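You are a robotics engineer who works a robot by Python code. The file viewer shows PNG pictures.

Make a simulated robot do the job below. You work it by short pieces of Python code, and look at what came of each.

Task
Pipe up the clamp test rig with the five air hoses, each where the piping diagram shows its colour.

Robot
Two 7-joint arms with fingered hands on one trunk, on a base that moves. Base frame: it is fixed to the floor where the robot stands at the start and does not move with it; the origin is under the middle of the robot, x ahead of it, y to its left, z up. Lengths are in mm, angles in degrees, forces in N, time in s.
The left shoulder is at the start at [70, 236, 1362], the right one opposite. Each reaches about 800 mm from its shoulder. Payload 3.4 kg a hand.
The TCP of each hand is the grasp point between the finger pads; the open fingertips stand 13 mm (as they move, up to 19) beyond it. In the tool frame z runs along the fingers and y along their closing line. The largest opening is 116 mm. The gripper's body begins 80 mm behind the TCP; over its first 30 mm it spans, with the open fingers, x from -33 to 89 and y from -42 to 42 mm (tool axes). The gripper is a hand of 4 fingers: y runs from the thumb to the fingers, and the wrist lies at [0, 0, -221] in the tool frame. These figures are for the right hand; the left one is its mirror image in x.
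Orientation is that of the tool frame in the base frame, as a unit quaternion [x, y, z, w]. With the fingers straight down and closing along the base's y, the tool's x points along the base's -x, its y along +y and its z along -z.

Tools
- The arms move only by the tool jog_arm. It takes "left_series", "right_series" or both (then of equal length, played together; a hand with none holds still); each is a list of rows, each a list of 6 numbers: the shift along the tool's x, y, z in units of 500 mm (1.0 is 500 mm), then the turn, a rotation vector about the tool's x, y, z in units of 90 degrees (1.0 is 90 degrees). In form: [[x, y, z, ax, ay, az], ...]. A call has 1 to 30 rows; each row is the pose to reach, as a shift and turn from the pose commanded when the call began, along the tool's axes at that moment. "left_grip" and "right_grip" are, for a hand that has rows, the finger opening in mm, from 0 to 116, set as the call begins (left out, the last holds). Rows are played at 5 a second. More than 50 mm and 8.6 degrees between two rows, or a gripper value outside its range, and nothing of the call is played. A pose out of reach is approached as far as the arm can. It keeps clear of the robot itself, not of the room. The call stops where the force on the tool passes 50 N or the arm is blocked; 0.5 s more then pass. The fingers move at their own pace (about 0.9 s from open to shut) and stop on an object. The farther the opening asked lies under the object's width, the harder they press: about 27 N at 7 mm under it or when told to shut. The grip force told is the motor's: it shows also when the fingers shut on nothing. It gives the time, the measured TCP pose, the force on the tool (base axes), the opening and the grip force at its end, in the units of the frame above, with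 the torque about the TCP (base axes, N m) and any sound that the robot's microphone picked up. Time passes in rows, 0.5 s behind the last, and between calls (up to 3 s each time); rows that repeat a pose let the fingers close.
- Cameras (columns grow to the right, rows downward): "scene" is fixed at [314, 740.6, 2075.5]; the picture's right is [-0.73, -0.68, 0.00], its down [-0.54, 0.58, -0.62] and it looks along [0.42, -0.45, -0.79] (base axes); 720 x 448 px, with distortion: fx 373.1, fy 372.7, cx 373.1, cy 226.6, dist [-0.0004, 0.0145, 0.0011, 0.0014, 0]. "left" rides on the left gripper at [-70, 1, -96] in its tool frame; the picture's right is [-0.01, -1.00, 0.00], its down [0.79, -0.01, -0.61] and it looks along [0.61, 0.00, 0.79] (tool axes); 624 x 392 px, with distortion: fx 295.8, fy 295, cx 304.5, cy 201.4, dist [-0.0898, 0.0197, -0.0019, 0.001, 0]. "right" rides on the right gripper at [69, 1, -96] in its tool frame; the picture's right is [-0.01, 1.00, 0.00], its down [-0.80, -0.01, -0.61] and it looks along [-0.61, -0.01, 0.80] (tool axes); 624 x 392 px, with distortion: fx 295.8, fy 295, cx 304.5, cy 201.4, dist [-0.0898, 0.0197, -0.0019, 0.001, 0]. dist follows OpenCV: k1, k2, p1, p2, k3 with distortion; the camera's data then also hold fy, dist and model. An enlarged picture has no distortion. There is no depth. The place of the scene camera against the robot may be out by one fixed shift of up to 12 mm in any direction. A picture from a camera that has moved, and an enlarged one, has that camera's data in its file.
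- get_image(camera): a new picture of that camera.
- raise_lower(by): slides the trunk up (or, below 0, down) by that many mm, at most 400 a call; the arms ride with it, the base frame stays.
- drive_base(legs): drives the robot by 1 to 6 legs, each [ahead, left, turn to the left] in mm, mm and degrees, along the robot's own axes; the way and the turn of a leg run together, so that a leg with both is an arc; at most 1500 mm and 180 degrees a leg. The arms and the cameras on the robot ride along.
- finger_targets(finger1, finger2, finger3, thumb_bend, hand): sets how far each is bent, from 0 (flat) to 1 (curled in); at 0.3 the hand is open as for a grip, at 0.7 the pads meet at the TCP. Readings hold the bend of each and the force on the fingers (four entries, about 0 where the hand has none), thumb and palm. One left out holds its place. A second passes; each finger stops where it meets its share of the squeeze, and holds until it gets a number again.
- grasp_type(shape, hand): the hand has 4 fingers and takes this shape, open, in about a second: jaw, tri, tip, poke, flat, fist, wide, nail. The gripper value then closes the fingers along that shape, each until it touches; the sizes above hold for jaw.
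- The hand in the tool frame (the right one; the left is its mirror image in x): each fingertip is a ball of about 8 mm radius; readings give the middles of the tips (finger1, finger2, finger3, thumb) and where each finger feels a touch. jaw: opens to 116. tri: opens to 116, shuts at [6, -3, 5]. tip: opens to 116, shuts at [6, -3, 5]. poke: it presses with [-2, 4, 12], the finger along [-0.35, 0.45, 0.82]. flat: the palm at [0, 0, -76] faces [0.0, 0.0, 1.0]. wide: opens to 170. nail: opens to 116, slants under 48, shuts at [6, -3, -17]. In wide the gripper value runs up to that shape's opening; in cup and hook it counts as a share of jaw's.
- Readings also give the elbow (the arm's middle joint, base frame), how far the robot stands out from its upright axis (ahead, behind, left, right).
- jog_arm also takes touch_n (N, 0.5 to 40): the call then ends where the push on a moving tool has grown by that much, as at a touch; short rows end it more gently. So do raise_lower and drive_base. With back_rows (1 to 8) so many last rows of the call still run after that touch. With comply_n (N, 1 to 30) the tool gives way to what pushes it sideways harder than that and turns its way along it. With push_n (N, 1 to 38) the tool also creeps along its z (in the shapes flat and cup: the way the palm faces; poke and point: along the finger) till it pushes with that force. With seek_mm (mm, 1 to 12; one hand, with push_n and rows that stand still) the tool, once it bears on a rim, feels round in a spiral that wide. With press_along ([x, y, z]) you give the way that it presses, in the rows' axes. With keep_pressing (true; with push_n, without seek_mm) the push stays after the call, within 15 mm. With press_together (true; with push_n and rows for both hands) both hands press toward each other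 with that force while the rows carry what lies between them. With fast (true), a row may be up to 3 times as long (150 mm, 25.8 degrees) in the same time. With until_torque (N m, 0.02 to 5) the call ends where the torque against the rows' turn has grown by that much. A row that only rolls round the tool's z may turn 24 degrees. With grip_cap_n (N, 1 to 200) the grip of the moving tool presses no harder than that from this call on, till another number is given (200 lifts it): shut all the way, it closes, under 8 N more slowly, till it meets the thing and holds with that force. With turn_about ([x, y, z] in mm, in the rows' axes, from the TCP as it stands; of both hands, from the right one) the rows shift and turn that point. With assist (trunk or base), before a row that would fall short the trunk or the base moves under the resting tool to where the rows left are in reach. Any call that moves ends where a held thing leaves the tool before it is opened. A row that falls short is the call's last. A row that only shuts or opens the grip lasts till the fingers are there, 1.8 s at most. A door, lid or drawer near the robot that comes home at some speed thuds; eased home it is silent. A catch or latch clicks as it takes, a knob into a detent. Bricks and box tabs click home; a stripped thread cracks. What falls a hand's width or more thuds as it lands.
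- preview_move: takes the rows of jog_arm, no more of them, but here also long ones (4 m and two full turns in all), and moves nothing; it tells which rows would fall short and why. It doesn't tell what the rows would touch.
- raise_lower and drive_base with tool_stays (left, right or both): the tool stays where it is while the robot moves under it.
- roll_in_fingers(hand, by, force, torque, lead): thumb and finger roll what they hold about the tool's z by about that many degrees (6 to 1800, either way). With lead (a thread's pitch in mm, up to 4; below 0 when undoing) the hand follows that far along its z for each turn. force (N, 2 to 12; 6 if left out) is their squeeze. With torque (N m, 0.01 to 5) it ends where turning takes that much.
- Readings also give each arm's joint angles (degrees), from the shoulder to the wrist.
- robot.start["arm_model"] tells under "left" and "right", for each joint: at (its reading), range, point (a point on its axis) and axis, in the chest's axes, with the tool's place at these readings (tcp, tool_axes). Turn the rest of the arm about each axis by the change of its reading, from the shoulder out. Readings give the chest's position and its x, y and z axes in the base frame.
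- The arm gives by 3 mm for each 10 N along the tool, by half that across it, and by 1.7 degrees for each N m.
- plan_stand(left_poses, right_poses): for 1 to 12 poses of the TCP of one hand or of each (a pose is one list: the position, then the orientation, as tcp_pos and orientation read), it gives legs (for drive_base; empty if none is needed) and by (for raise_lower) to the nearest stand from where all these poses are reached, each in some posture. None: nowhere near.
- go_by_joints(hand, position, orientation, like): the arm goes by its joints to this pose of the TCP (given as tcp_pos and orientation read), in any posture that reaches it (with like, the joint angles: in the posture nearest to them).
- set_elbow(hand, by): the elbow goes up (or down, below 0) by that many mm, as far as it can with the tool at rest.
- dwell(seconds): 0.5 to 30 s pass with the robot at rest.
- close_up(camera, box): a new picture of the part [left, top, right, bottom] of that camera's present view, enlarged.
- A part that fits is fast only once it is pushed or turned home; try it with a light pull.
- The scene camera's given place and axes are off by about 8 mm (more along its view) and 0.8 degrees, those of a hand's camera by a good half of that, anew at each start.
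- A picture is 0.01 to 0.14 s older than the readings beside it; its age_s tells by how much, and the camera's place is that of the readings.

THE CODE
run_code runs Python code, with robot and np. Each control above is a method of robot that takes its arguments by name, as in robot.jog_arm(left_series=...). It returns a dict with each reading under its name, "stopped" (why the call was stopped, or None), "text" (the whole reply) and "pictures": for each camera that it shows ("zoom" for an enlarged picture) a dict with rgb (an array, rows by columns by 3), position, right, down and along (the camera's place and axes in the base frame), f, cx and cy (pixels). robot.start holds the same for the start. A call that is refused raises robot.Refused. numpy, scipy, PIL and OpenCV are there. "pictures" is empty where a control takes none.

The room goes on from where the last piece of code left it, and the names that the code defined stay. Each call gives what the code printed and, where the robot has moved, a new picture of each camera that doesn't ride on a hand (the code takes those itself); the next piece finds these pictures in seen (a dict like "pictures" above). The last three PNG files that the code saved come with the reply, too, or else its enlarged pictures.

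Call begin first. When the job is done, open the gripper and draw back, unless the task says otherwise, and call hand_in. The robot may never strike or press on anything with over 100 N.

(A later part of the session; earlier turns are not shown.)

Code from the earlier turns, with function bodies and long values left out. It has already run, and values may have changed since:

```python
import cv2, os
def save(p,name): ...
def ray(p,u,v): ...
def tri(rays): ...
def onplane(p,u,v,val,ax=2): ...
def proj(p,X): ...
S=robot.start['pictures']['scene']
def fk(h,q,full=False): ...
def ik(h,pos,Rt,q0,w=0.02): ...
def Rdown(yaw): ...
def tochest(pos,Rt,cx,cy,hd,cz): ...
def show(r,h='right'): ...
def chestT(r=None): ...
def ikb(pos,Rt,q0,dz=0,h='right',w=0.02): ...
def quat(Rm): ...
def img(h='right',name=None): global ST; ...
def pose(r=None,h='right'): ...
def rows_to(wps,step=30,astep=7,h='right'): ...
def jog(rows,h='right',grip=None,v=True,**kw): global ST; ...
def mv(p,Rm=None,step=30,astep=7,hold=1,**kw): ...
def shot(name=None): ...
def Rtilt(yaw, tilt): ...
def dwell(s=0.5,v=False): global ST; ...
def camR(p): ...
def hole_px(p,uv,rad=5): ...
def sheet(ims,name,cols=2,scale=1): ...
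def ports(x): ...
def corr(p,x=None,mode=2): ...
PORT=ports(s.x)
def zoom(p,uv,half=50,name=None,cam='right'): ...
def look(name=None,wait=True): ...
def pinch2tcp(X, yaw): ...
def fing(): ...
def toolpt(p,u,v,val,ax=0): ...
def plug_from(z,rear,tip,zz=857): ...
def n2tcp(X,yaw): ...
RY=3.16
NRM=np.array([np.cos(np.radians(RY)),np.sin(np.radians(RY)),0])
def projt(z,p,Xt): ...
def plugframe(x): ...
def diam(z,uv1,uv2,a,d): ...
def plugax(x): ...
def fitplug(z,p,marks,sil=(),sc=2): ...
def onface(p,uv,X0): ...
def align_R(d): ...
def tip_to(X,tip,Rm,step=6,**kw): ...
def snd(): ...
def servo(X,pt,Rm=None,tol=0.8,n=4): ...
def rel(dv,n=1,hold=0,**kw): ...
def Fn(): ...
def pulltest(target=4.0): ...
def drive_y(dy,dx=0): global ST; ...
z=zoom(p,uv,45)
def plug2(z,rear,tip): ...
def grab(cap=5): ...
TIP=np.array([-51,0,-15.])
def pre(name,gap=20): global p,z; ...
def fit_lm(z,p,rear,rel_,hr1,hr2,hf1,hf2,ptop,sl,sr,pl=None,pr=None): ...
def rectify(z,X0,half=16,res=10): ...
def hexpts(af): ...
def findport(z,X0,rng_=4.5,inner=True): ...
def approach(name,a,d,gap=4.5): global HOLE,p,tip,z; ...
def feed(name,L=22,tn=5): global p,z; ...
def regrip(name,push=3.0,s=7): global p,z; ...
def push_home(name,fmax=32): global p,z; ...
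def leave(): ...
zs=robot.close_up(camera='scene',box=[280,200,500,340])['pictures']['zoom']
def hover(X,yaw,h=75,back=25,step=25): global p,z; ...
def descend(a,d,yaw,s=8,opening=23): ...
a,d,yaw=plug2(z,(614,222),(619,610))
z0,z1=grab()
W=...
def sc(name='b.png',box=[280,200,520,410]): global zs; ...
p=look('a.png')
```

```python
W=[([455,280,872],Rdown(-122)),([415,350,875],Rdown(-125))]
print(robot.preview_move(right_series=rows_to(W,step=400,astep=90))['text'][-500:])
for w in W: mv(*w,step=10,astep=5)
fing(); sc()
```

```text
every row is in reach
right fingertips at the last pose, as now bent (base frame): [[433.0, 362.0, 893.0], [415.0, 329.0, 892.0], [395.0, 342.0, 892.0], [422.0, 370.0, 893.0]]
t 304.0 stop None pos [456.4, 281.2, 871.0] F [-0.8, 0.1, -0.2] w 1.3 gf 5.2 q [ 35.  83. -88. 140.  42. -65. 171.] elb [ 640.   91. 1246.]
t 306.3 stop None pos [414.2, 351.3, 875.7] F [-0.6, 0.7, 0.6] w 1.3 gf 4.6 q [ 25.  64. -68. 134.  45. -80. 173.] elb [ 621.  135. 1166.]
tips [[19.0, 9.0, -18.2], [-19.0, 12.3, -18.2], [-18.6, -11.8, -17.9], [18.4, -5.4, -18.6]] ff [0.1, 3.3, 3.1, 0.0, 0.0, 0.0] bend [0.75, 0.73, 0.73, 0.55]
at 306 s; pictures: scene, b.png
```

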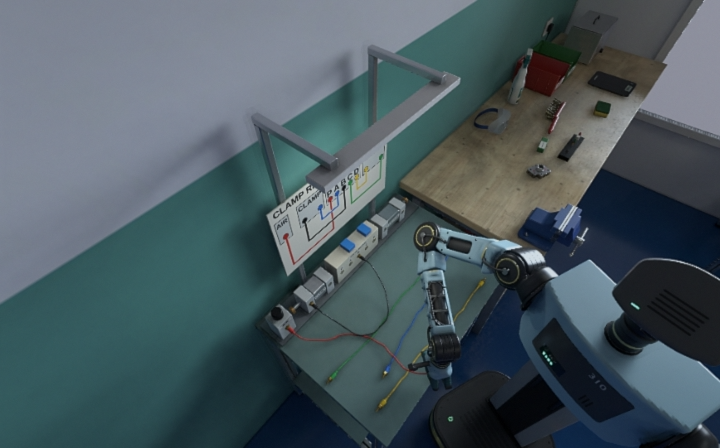

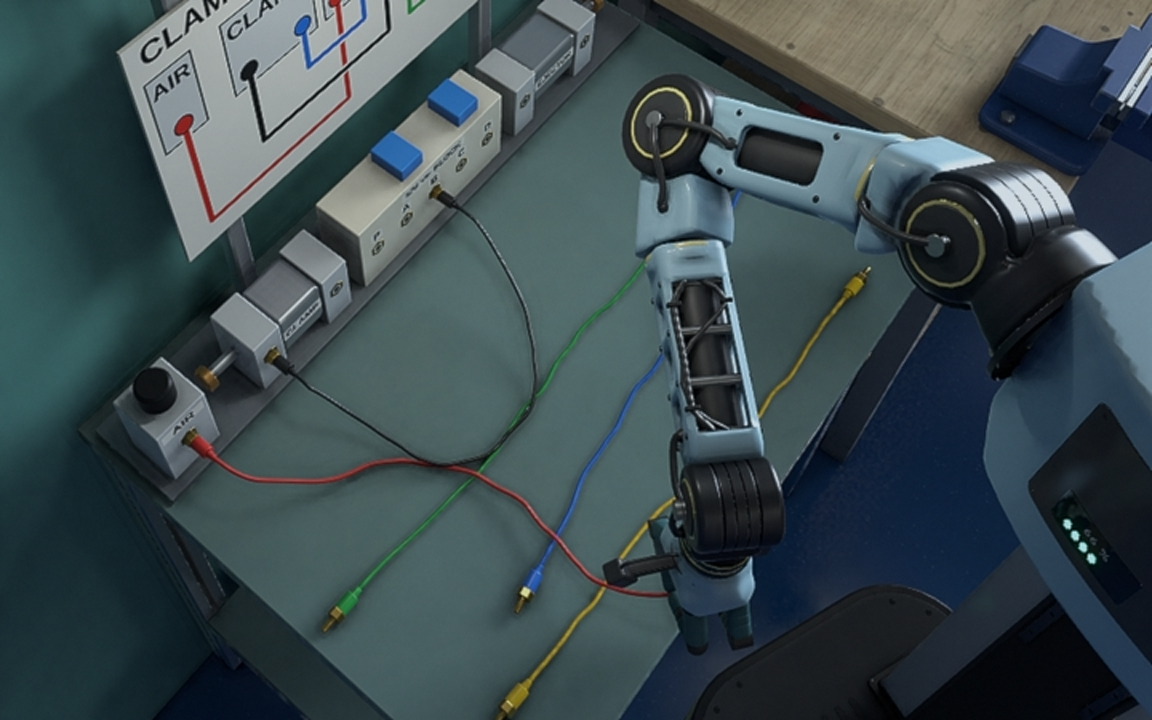

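```python
W=[([385,420,880],Rdown(-112)),([400,420,950],Rdown(-105))]
print(robot.preview_move(right_series=rows_to(W,step=400,astep=90))['text'][-500:])
for w in W: mv(*w,step=10,astep=5)
fing(); sc()
```

```text
every row is in reach
right fingertips at the last pose, as now bent (base frame): [[412.0, 435.0, 968.0], [406.0, 397.0, 968.0], [383.0, 403.0, 968.0], [399.0, 438.0, 968.0]]
t 308.8 stop None pos [384.1, 418.9, 879.5] F [-0.1, -0.4, -1.4] w 1.1 gf 4.4 q [ 34.  49. -69. 122.  48. -88. 160.] elb [ 593.  195. 1130.]
t 311.0 stop None pos [400.5, 419.9, 950.3] F [-0.2, 0.8, -0.1] w 1.1 gf 5.2 q [ 39.  53. -62. 130.  58. -96. 154.] elb [ 610.  199. 1159.]
tips [[19.0, 9.0, -18.2], [-19.0, 12.3, -18.2], [-18.6, -11.8, -17.9], [18.4, -5.4, -18.6]] ff [0.1, 3.2, 2.9, 0.0, 0.0, 0.1] bend [0.75, 0.73, 0.73, 0.55]
at 311 s; pictures: scene, b.png
```

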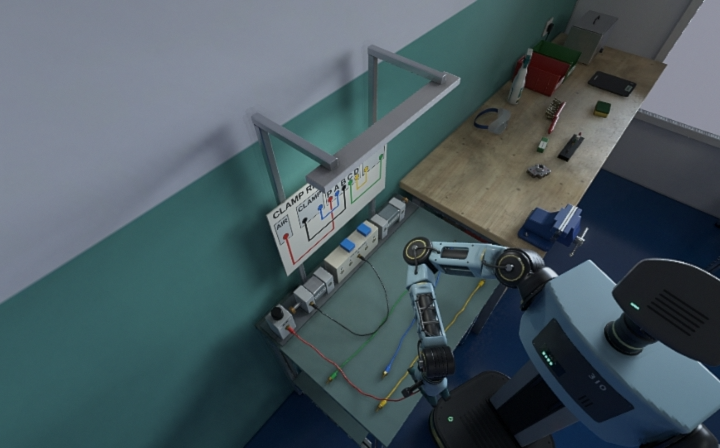

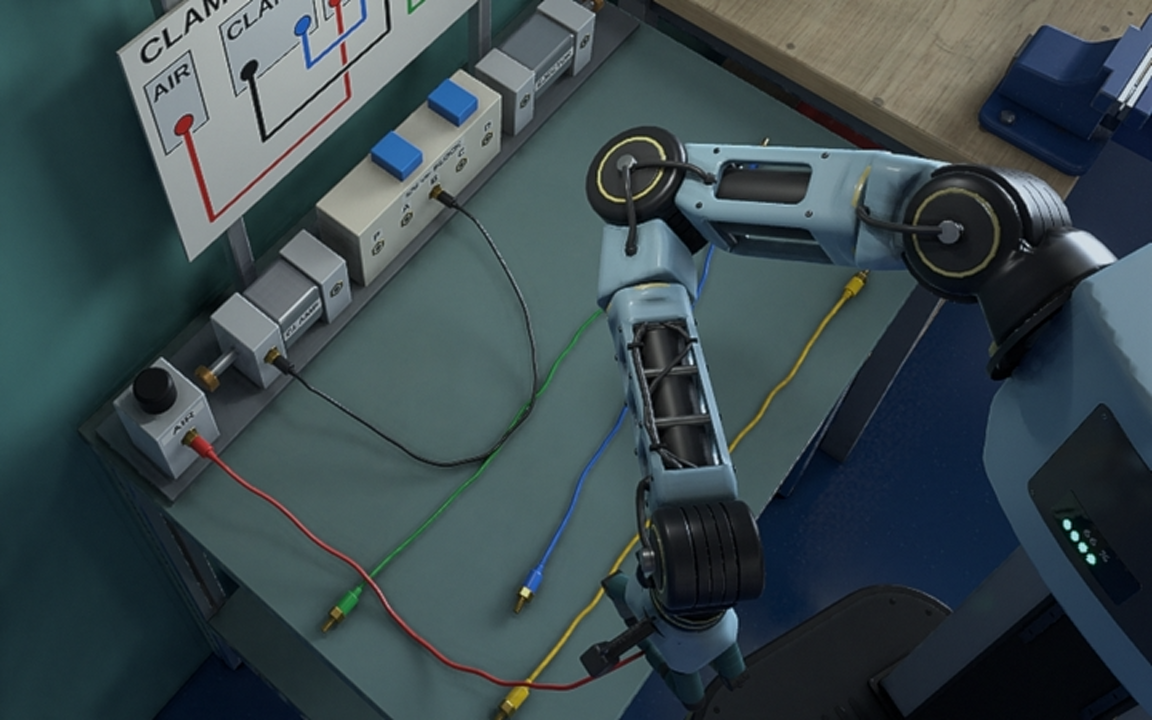

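```python
mv([520,280,950],Rdown(-90),step=16,astep=6)
mv([650,215,945],Rdown(-55),step=16,astep=6)
mv([715,285,925],Rdown(-5),step=16,astep=6)
mv(PORT['P']-NRM*50-Rdown(RY)@TIP,Rdown(RY),step=14,astep=5); fing()
pre('P')
```

```text
t 313.6 stop None pos [502.1, 305.5, 949.0] F [-0.2, 0.4, -0.5] w 1.0 gf 5.1 q [ 28.  96. -61. 144.  66. -67. 127.] elb [ 638.   64. 1298.]
t 317.0 stop None pos [649.7, 214.3, 945.2] F [0.3, 0.0, -0.3] w 1.0 gf 4.8 q [ 27. 121. -73. 128.  88. -41.  49.] elb [ 596.   23. 1398.]
t 319.5 stop None pos [713.7, 285.1, 924.5] F [0.1, -0.5, -0.7] w 1.0 gf 4.8 q [ 27. 102. -63. 106.  92. -53.  -9.] elb [ 632.   53. 1327.]
t 321.0 stop None pos [760.2, 291.6, 896.0] F [-1.1, 0.4, 0.8] w 1.0 gf 4.9 q [ 27.  94. -62.  92.  93. -55. -25.] elb [ 638.   67. 1292.]
tips [[19.0, 9.0, -18.2], [-19.0, 12.3, -18.2], [-18.1, -11.2, -18.0], [18.4, -5.4, -18.6]] ff [0.1, 2.3, 2.4, 0.0, 0.0, 0.0] bend [0.75, 0.73, 0.73, 0.55]
t 322.1 stop None pos [788.0, 291.6, 897.2] F [-0.2, -0.5, -0.3] w 1.0 gf 4.8 q [ 28.  91. -60.  84.  95. -58. -31.] elb [ 641.   74. 1280.]
tips [[19.0, 9.0, -18.2], [-19.0, 12.3, -18.2], [-18.1, -11.2, -18.0], [18.4, -5.4, -18.6]] ff [0.1, 2.3, 2.3, 0.1, 0.0, 0.0] bend [0.75, 0.73, 0.73, 0.55]
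port px [[612.37 660.38]] [[655.59 699.71]]
at 323 s; pictures: scene, a.png, b.png
```

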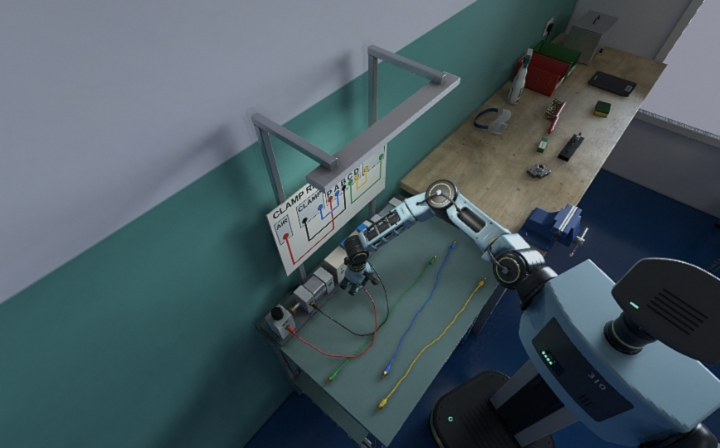

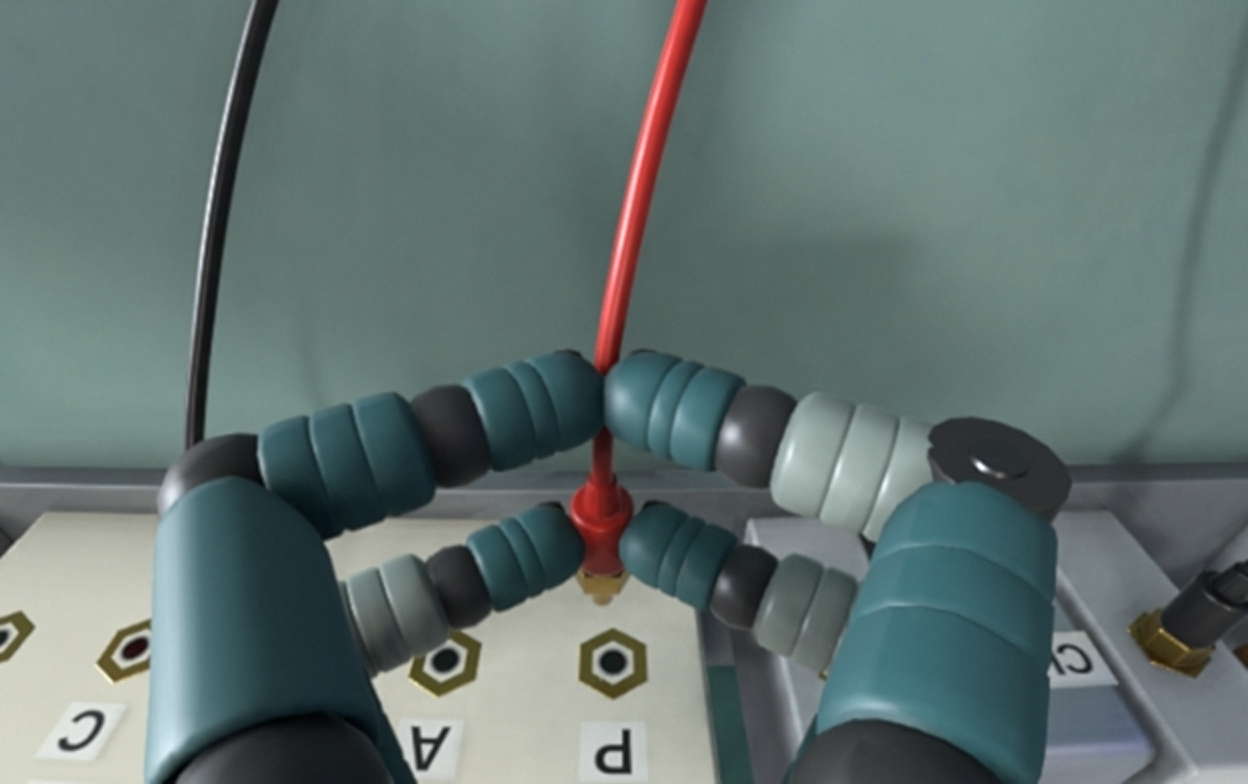

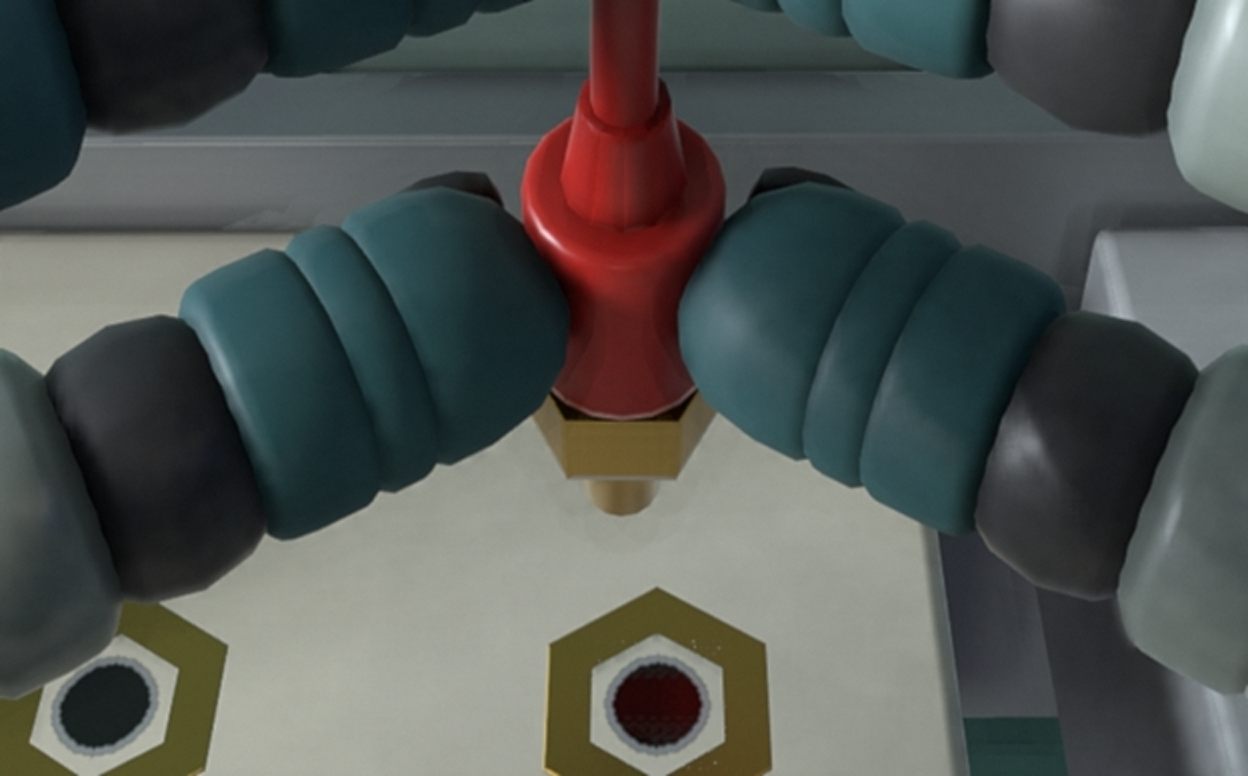

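```python
a,d=fit_lm(z,p,(623,180),(625,100),(565,420),(681,420),(567,477),(677,478),(622,515),(522,200),(725,200),(585,482),(659,482))
approach('P',a,d); os.replace('a.png','b.png')
dep=feed('P',tn=4)
```

```text
rear [-12.78  -0.6  -12.21] dir [-0.99 -0.02  0.12] yaw 0.9 pitch up -6.8 roll 1 tip [-52.5   -1.21  -7.5 ] res [ 0.2  0.1 -0.3  0.4  0.9 -0.4 -1.2 -0.4  0.9 -0.1 -0.7 -0.4 -0.1  0.4 -0.3 -0.4 -1.6 -1.6  0.   1.3]
port off (np.float64(0.5), np.float64(1.4)) err n,lat,z [ 5.4 -0.1  0.1]
t 327.9 stop stopped in row 16 (right hand): the force on the tool changed by as much as was asked; the commanded pose now lies on the row's line, as far along as the tool got pos [816.6, 293.8, 898.1] F [-0.5, -0.3, 0.3] w 0.8 gf 4.7 q [ 28.  90. -60.  83.  88. -54. -29.] elb [ 640.   76. 1278.]
tips [[19.0, 9.0, -18.2], [-18.7, 10.2, -18.4], [-19.3, -10.6, -19.5], [18.4, -5.4, -18.6]] ff [0.0, 2.3, 2.1, 0.0, 0.0, 0.0] bend [0.75, 0.73, 0.74, 0.55]
depth 7.2 err lat,z [0.4 0.2] F [0.13, 0.48, 0.06]
at 328 s; pictures: scene, b.png, a.png
```

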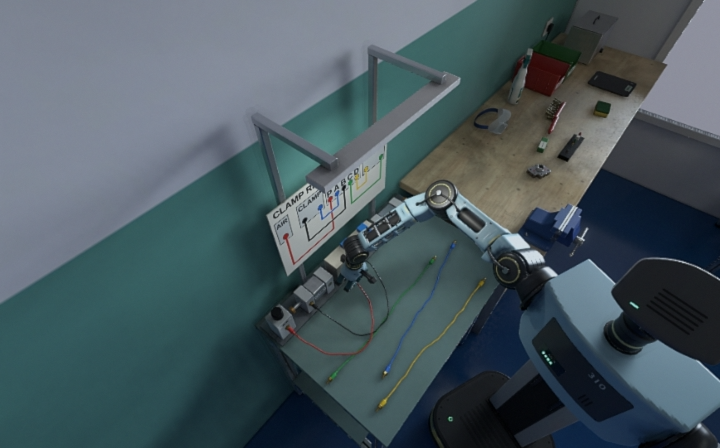

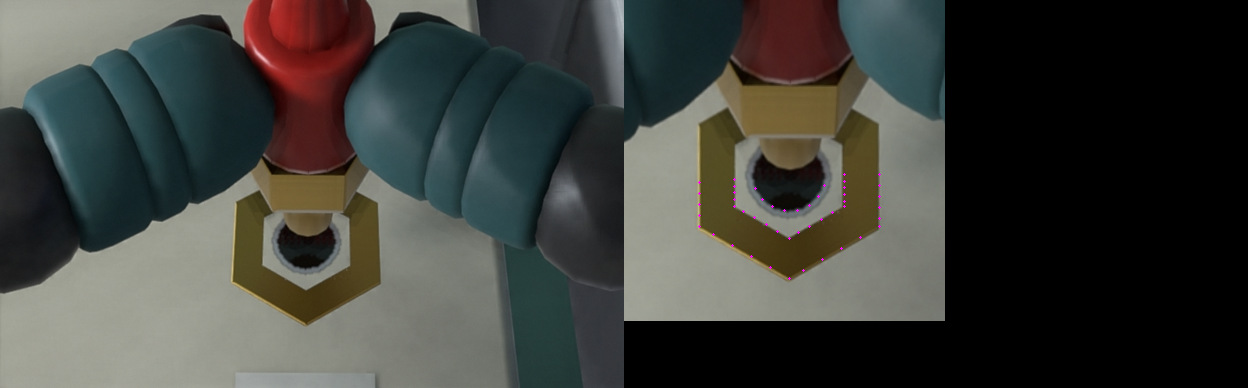

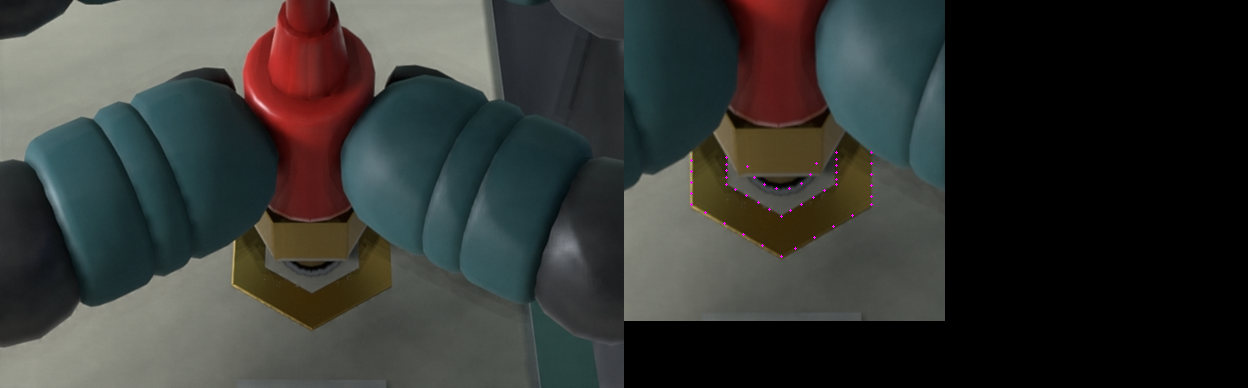

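```python
regrip('P',push=3.5)
```

```text
t 329.5 stop None pos [818.3, 294.0, 898.8] F [-3.1, -0.4, -0.6] w 0.8 gf 4.6 q [ 28.  90. -60.  82.  88. -55. -30.] elb [ 643.   78. 1277.]
Fn -3.5
depth 8.9
t 331.1 stop None pos [820.8, 293.3, 898.8] F [0.1, 0.5, 0.0] w 21.3 gf 0.0 q [ 28.  90. -60.  82.  88. -55. -30.] elb [ 643.   78. 1277.]
 servo err n,lat,z [ 0.9 -1.   0.4]
 servo err n,lat,z [-0.5 -0.2 -0.5]
at 334 s; pictures: scene, a.png
```

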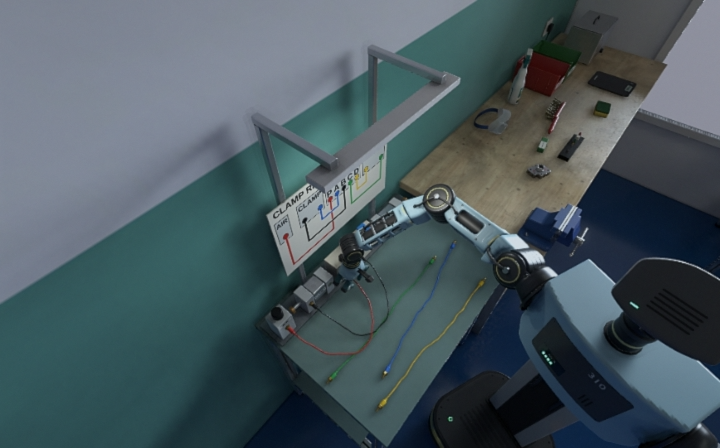

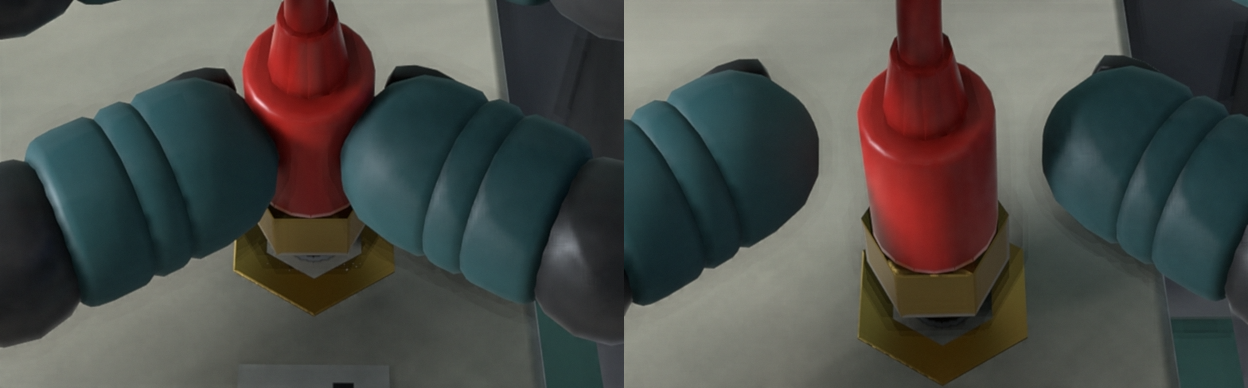

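```python
if push_home('P'): leave(); p=look('b.png')
```

```text
t 336.9 stop None pos [818.1, 295.6, 893.7] F [1.4, 2.4, 0.4] w 0.9 gf 27.4 q [ 28.  88. -59.  78.  92. -58. -33.] elb [ 643.   85. 1266.]
tips [[19.1, 5.1, -18.8], [-18.9, 11.3, -17.8], [-18.6, -10.5, -17.5], [18.9, -5.4, -18.8]] ff [0.1, 25.2, 23.1, 0.0, 0.0, 0.0] bend [0.77, 0.73, 0.74, 0.55]
0 [818.8, 295.0, 894.6] [-3.47, 0.61, -0.02] [24.8, 23.5]  
1 [819.7, 296.6, 893.9] [-6.18, -0.03, 0.47] [24.4, 24.2]  
2 [820.7, 295.6, 894.5] [-9.19, -0.32, -0.33] [24.5, 24.4]  
3 [821.4, 295.4, 893.6] [-13.96, -1.06, -1.82] [24.3, 24.3]  
4 [820.6, 295.2, 894.1] [-16.94, -1.05, -0.24] [24.6, 24.9]  
5 [821.8, 297.7, 894.0] [-17.31, -1.78, 0.01] [24.3, 25.1]  
6 [825.8, 296.8, 895.0] [-13.84, -0.98, 0.02] [24.4, 24.8] snap 
7 [826.0, 296.9, 895.1] [-16.81, -1.79, -1.1] [24.2, 24.9]  
8 [826.3, 296.8, 895.0] [-21.0, -0.78, 0.1] [24.7, 25.0]  
pull 3.4 at [826.1 296.2 892.4]
t 349.8 stop None pos [824.4, 294.5, 894.6] F [0.4, -0.3, 0.0] w 22.0 gf 0.1 q [ 28.  87. -58.  76.  92. -59. -34.] elb [ 642.   85. 1262.]
t 352.2 stop None pos [793.6, 292.9, 976.1] F [0.1, 0.0, 0.4] w 22.0 gf 0.1 q [ 30. 101. -56.  93.  96. -63. -28.] elb [ 633.   54. 1323.]
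at 353 s; pictures: scene, a.png, b.png
```

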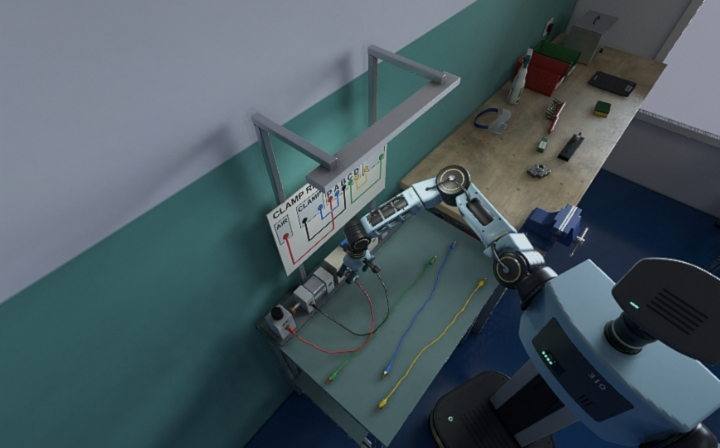

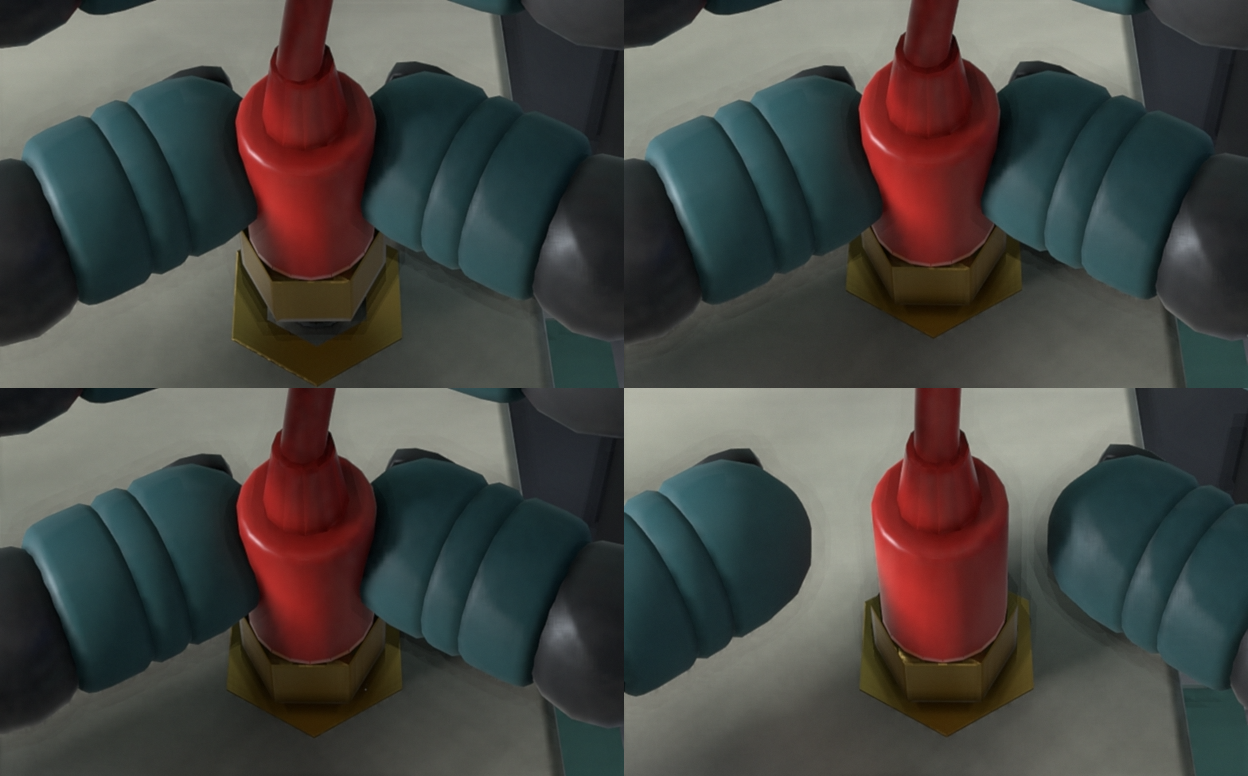

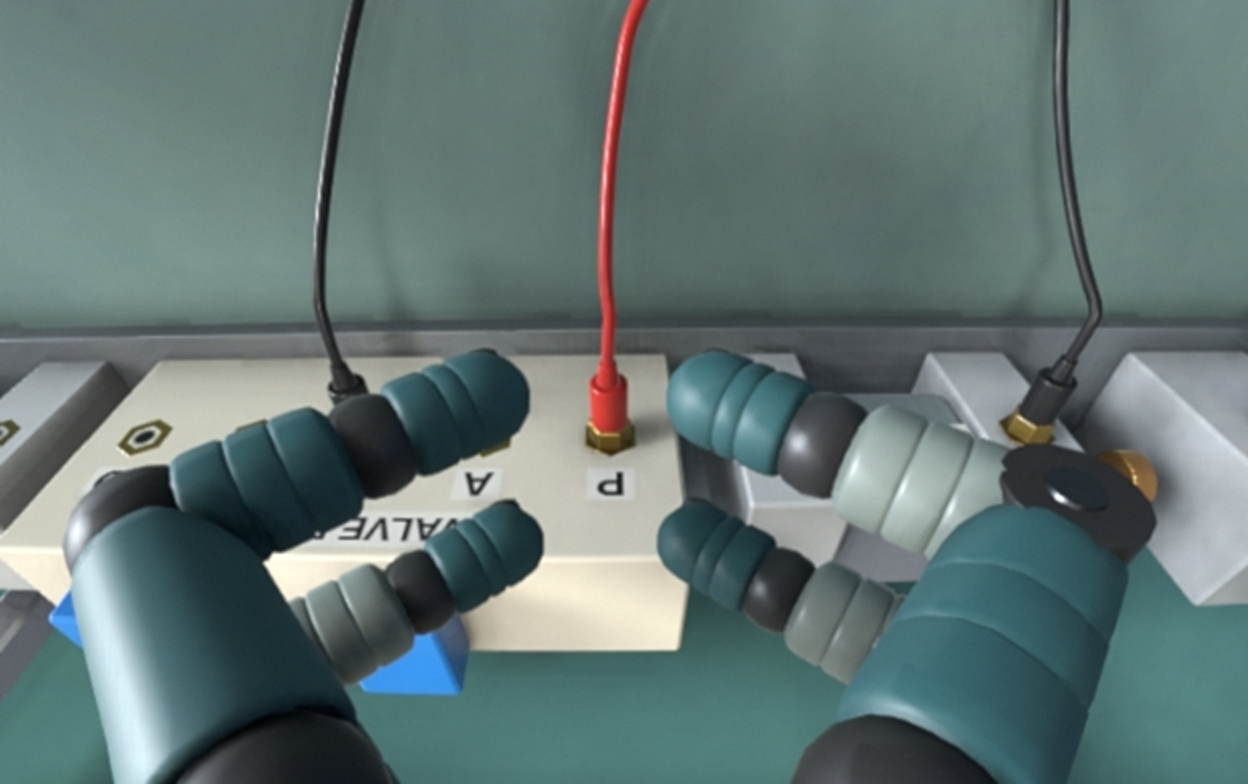

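```python
G0=onplane(S,333,376,857)+[-8,-10,0]; print(G0)
W=[([680,450,985],Rdown(60)),([640,525,930],Rdown(92)),([640,535,842],Rdown(92)),([500,480,875],Rdown(100)),([440,380,900],Rdown(80)),([560,230,950],Rdown(30)),([720,160,920],Rdown(3))]
print(robot.preview_move(right_series=rows_to(W,step=400,astep=90))['text'][-500:])
mv(*W[0],step=30)
hover([640,555],92,h=80,back=15)
```

```text
[639.36 556.98 857.  ]
right hand would fall short: row 6 (row 6: joint 4 at its end (1 is at the shoulder); short by 33.0 mm and 8.0 degrees; another posture of the arm reaches the last pose; with assist the robot looks for a place from which the rows are in reach)
right fingertips at the last pose, as now bent (base frame): [[701.0, 179.0, 937.0], [739.0, 181.0, 937.0], [742.0, 142.0, 938.0], [704.0, 141.0, 937.0]]
t 355.8 stop None pos [680.2, 452.0, 984.8] F [0.4, 0.6, 0.3] w 22.0 gf 0.0 q [ 42.  70. -46.  94.  75. -89. -62.] elb [ 641.  150. 1221.]
t 357.4 stop None pos [641.3, 520.8, 930.0] F [-0.1, 0.2, -0.3] w 22.0 gf 0.0 q [ 47.  53. -53.  81.  66. -86. -91.] elb [ 619.  216. 1185.]
at 358 s; pictures: scene, a.png, b.png
```

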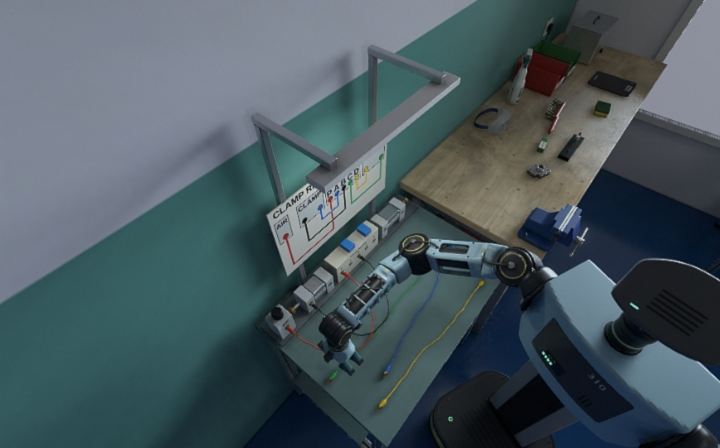

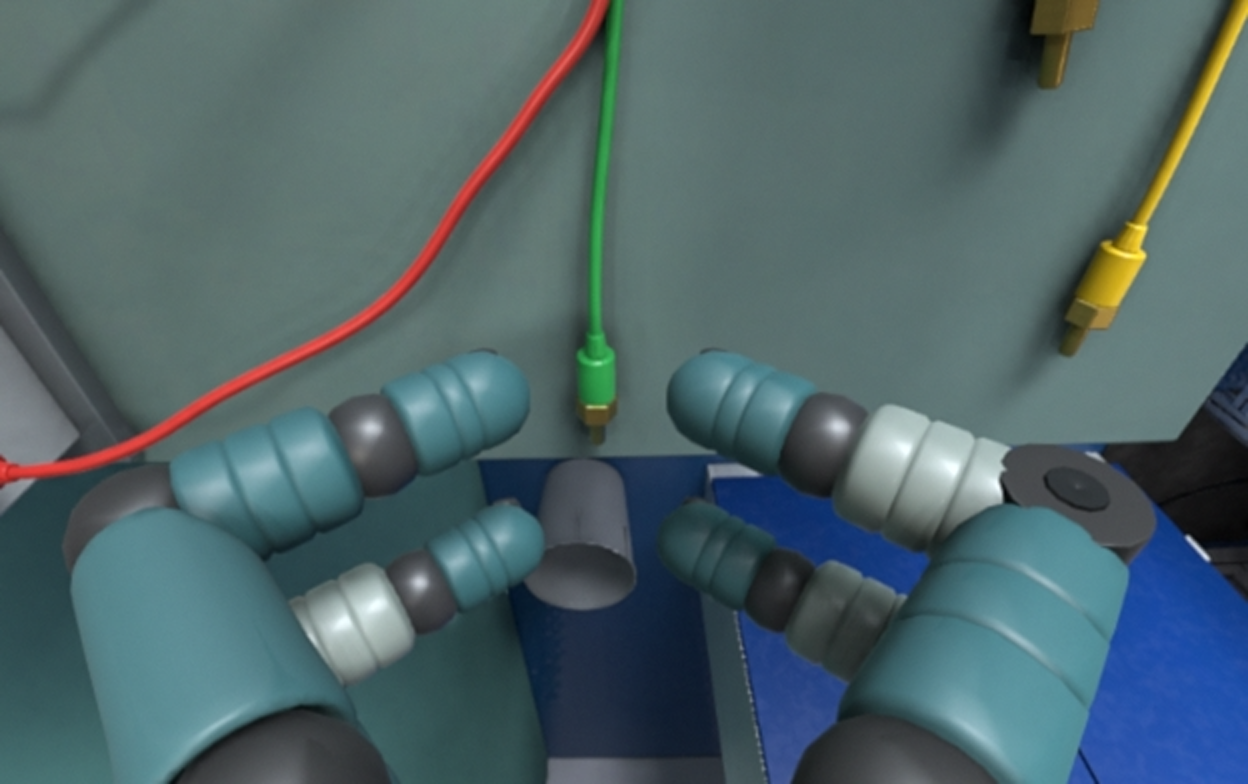

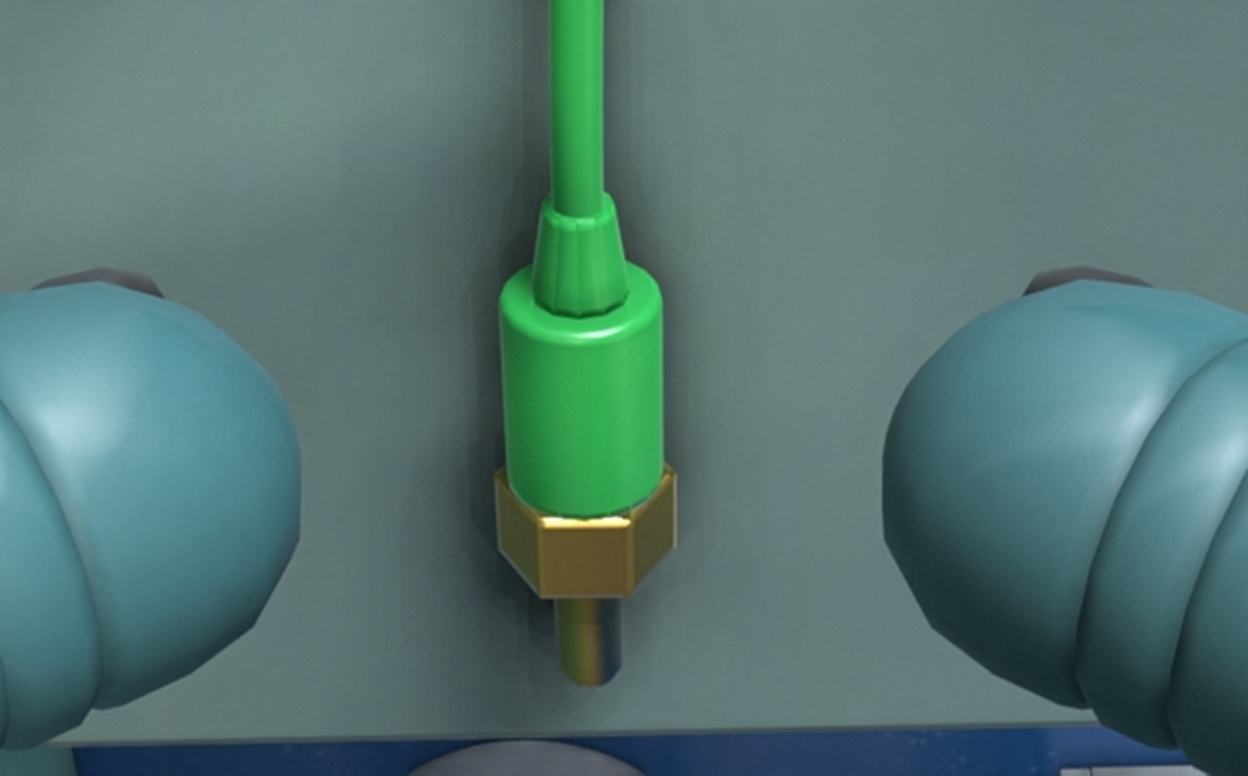

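```python
a,d,yaw=plug2(z,(580,291),(591,666))
p=descend(a,d,yaw)
z0,z1=grab(); sheet([z0,z1],'a.png')
mv([600,540,895],Rdown(100),step=16,astep=6)
mv([500,500,905],Rdown(105),step=18,astep=6); fing(); sc()
```

```text
rear [644.12 552.08 857.  ] tip [642.53 591.43 857.  ] yaw 92.3 len 39.4
t 362.1 stop None pos [644.9, 541.0, 852.2] F [0.0, -0.1, -0.5] w 22.0 gf 0.1 q [ 47.  43. -58.  63.  63. -77. -98.] elb [ 591.  252. 1158.]
 servo err n,lat,z [ 0.3  0.5 -2.2]
 servo err n,lat,z [0.4 0.3 1. ]
t 365.7 stop stopped in row 7 (right hand): the force on the tool changed by as much as was asked; the commanded pose now lies on the row's line, as far along as the tool got pos [645.1, 541.9, 840.9] F [0.1, -0.4, -0.1] w 23.9 gf 0.0 q [ 47.  42. -58.  61.  62. -76. -98.] elb [ 588.  252. 1150.]
t 368.3 stop None pos [644.6, 541.7, 840.8] F [-0.3, 0.3, 0.7] w 0.0 gf 5.1 q [ 47.  42. -58.  61.  62. -76. -98.] elb [ 590.  253. 1152.]
tips [[19.2, 9.6, -17.5], [-18.8, 11.5, -18.3], [-19.4, -12.0, -17.8], [18.5, -5.1, -17.4]] ff [0.0, 4.6, 4.5, 0.1, 0.1, 0.0] bend [0.75, 0.73, 0.73, 0.56]
t 369.4 stop None pos [644.5, 541.4, 864.6] F [0.4, -0.4, -0.1] w 0.0 gf 5.1 q [ 48.  44. -57.  66.  63. -79. -97.] elb [ 597.  248. 1159.]
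tips [[19.2, 9.6, -17.5], [-18.8, 11.5, -18.3], [-19.4, -12.0, -17.8], [18.5, -5.1, -17.4]] ff [0.1, 4.2, 4.3, 0.0, 0.0, 0.0] bend [0.75, 0.73, 0.73, 0.56]
t 371.1 stop None pos [600.9, 539.4, 895.4] F [-0.3, 0.6, 0.8] w 0.0 gf 5.1 q [ 47.  47. -58.  79.  63. -83. -95.] elb [ 604.  234. 1166.]
t 372.9 stop None pos [498.4, 501.0, 905.8] F [0.0, 0.7, -1.0] w 0.0 gf 4.8 q [ 42.  50. -60. 103.  59. -87. -79.] elb [ 607.  214. 1158.]
tips [[19.2, 9.6, -17.5], [-18.8, 11.5, -18.3], [-19.4, -12.0, -17.8], [18.5, -5.1, -17.4]] ff [0.1, 4.2, 4.1, 0.1, 0.0, 0.0] bend [0.75, 0.73, 0.73, 0.56]
at 373 s; pictures: scene, a.png, b.png
```

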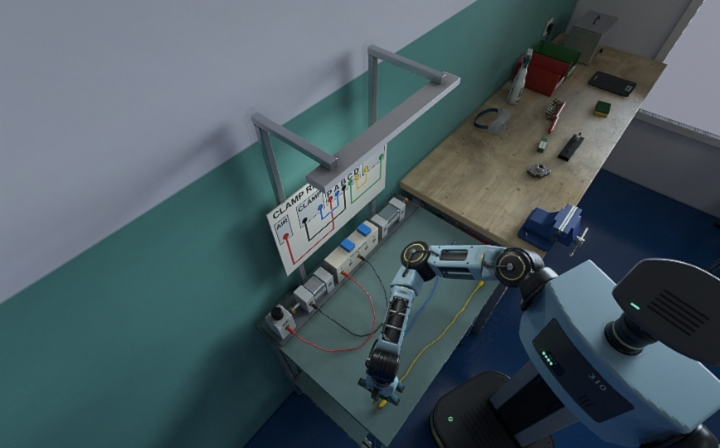

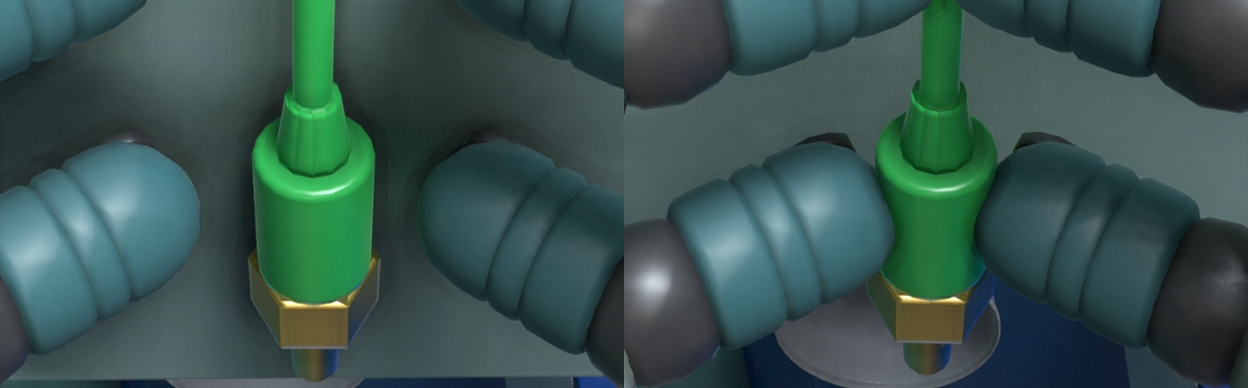

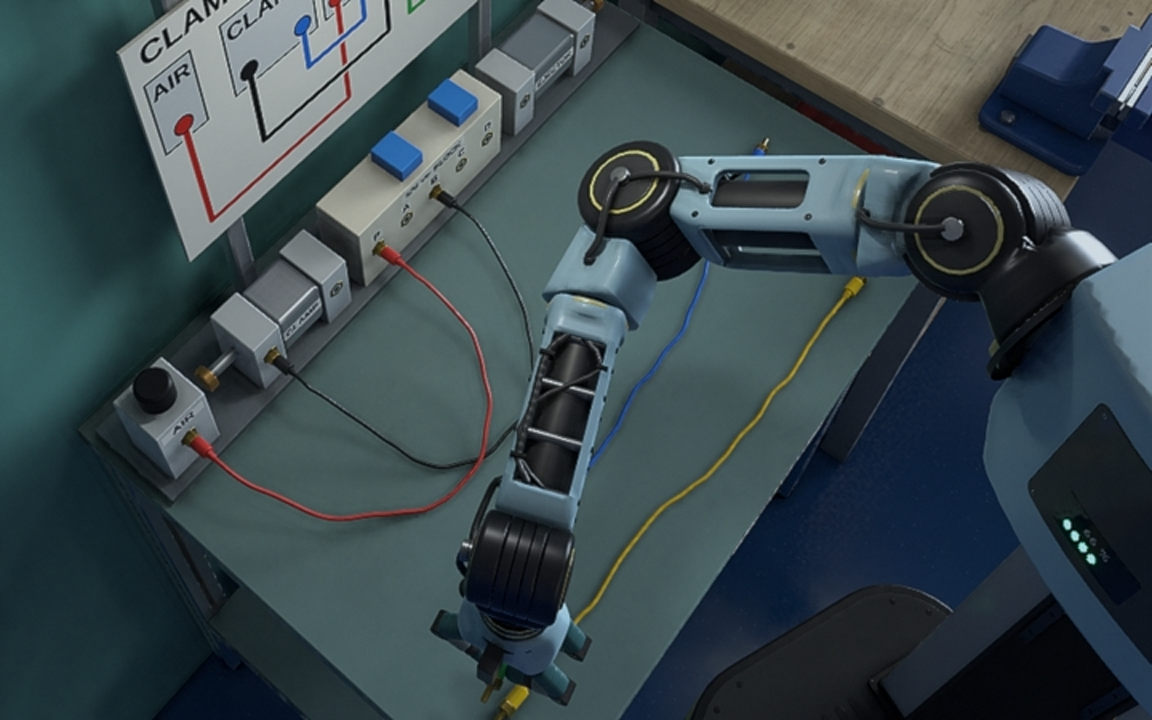

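```python
mv([570,410,960],Rdown(65),step=18,astep=6)
mv([650,280,960],Rdown(28),step=18,astep=6)
mv([720,170,940],Rdown(RY),step=18,astep=6); fing(); sc()
```

```text
t 375.2 stop None pos [571.1, 409.2, 959.3] F [-0.3, -0.3, 0.7] w 0.0 gf 5.4 q [ 32.  77. -48. 119.  73. -82. -46.] elb [ 640.  116. 1234.]
t 377.5 stop None pos [650.5, 280.3, 961.1] F [-0.5, 0.1, -0.8] w 0.0 gf 5.0 q [ 27. 111. -61. 124.  89. -53. -29.] elb [ 617.   38. 1367.]
t 379.6 stop None pos [720.2, 170.1, 938.6] F [0.2, 0.5, -0.5] w 0.0 gf 5.0 q [ 28. 120. -79. 113. 104. -39. -34.] elb [ 594.   17. 1393.]
tips [[18.8, 7.3, -16.8], [-18.8, 11.5, -18.3], [-18.6, -10.6, -17.4], [18.5, -5.1, -17.4]] ff [0.0, 3.2, 3.1, 0.1, 0.0, 0.1] bend [0.75, 0.73, 0.73, 0.56]
at 380 s; pictures: scene, b.png
```

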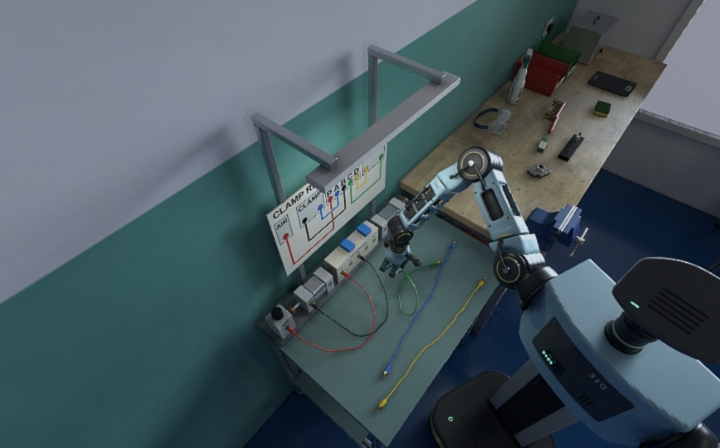

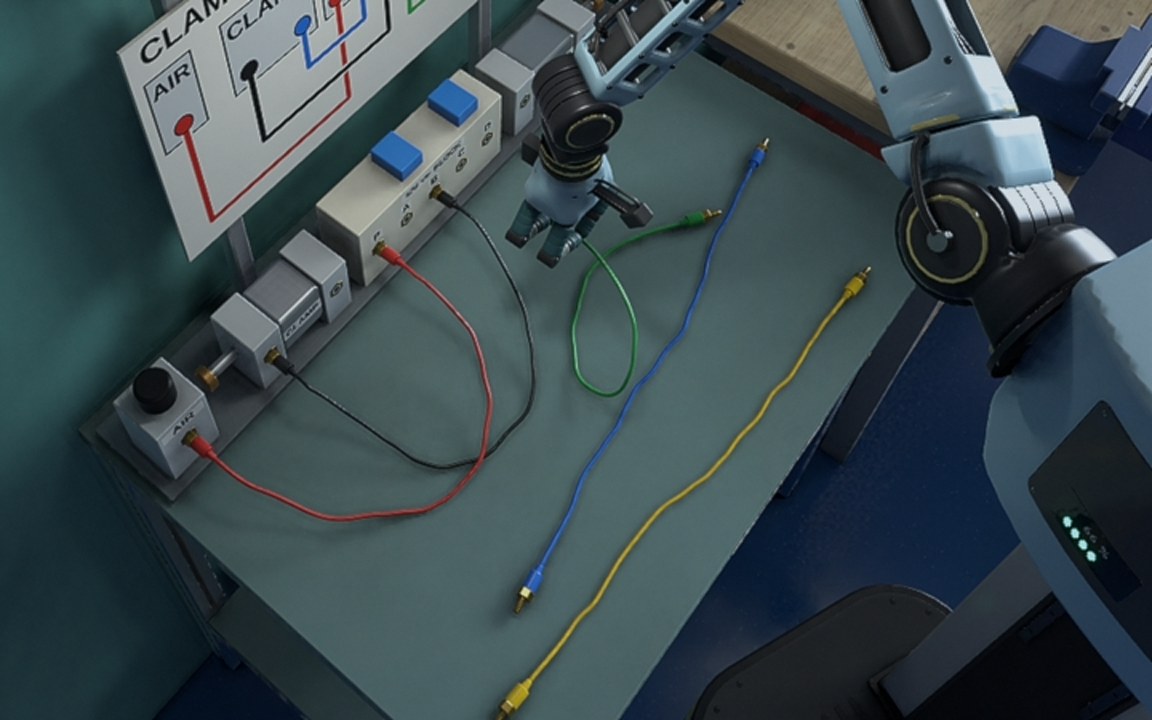

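```python
W=[([670,270,1050],Rdown(20)),([600,340,1110],Rdown(35)),([560,290,1120],Rdown(25))]
print(robot.preview_move(right_series=rows_to(W,step=400,astep=90))['text'][-600:])
for w in W[:2]: mv(*w,step=20,astep=6)
fing(); sc(); p=look('a.png',wait=False)
```

```text
every row is in reach
right fingertips at the last pose, as now bent (base frame): [[538.0, 289.0, 1137.0], [571.0, 308.0, 1138.0], [581.0, 287.0, 1138.0], [544.0, 277.0, 1137.0]]
t 381.8 stop None pos [667.7, 269.4, 1050.1] F [0.6, 0.5, 0.2] w 0.0 gf 5.0 q [ 32. 124. -54. 126. 106. -60. -32.] elb [ 582.   15. 1419.]
t 383.5 stop None pos [602.4, 342.1, 1110.0] F [-0.2, 0.5, 0.0] w 0.0 gf 4.9 q [ 28. 113. -28. 130. 106. -78. -28.] elb [ 613.   37. 1386.]
tips [[18.8, 7.3, -16.8], [-19.2, 10.2, -18.3], [-18.6, -10.6, -17.4], [18.5, -5.1, -17.4]] ff [0.0, 2.7, 2.7, 0.1, 0.1, 0.0] bend [0.75, 0.73, 0.73, 0.56]
at 384 s; pictures: scene, b.png, a.png
```

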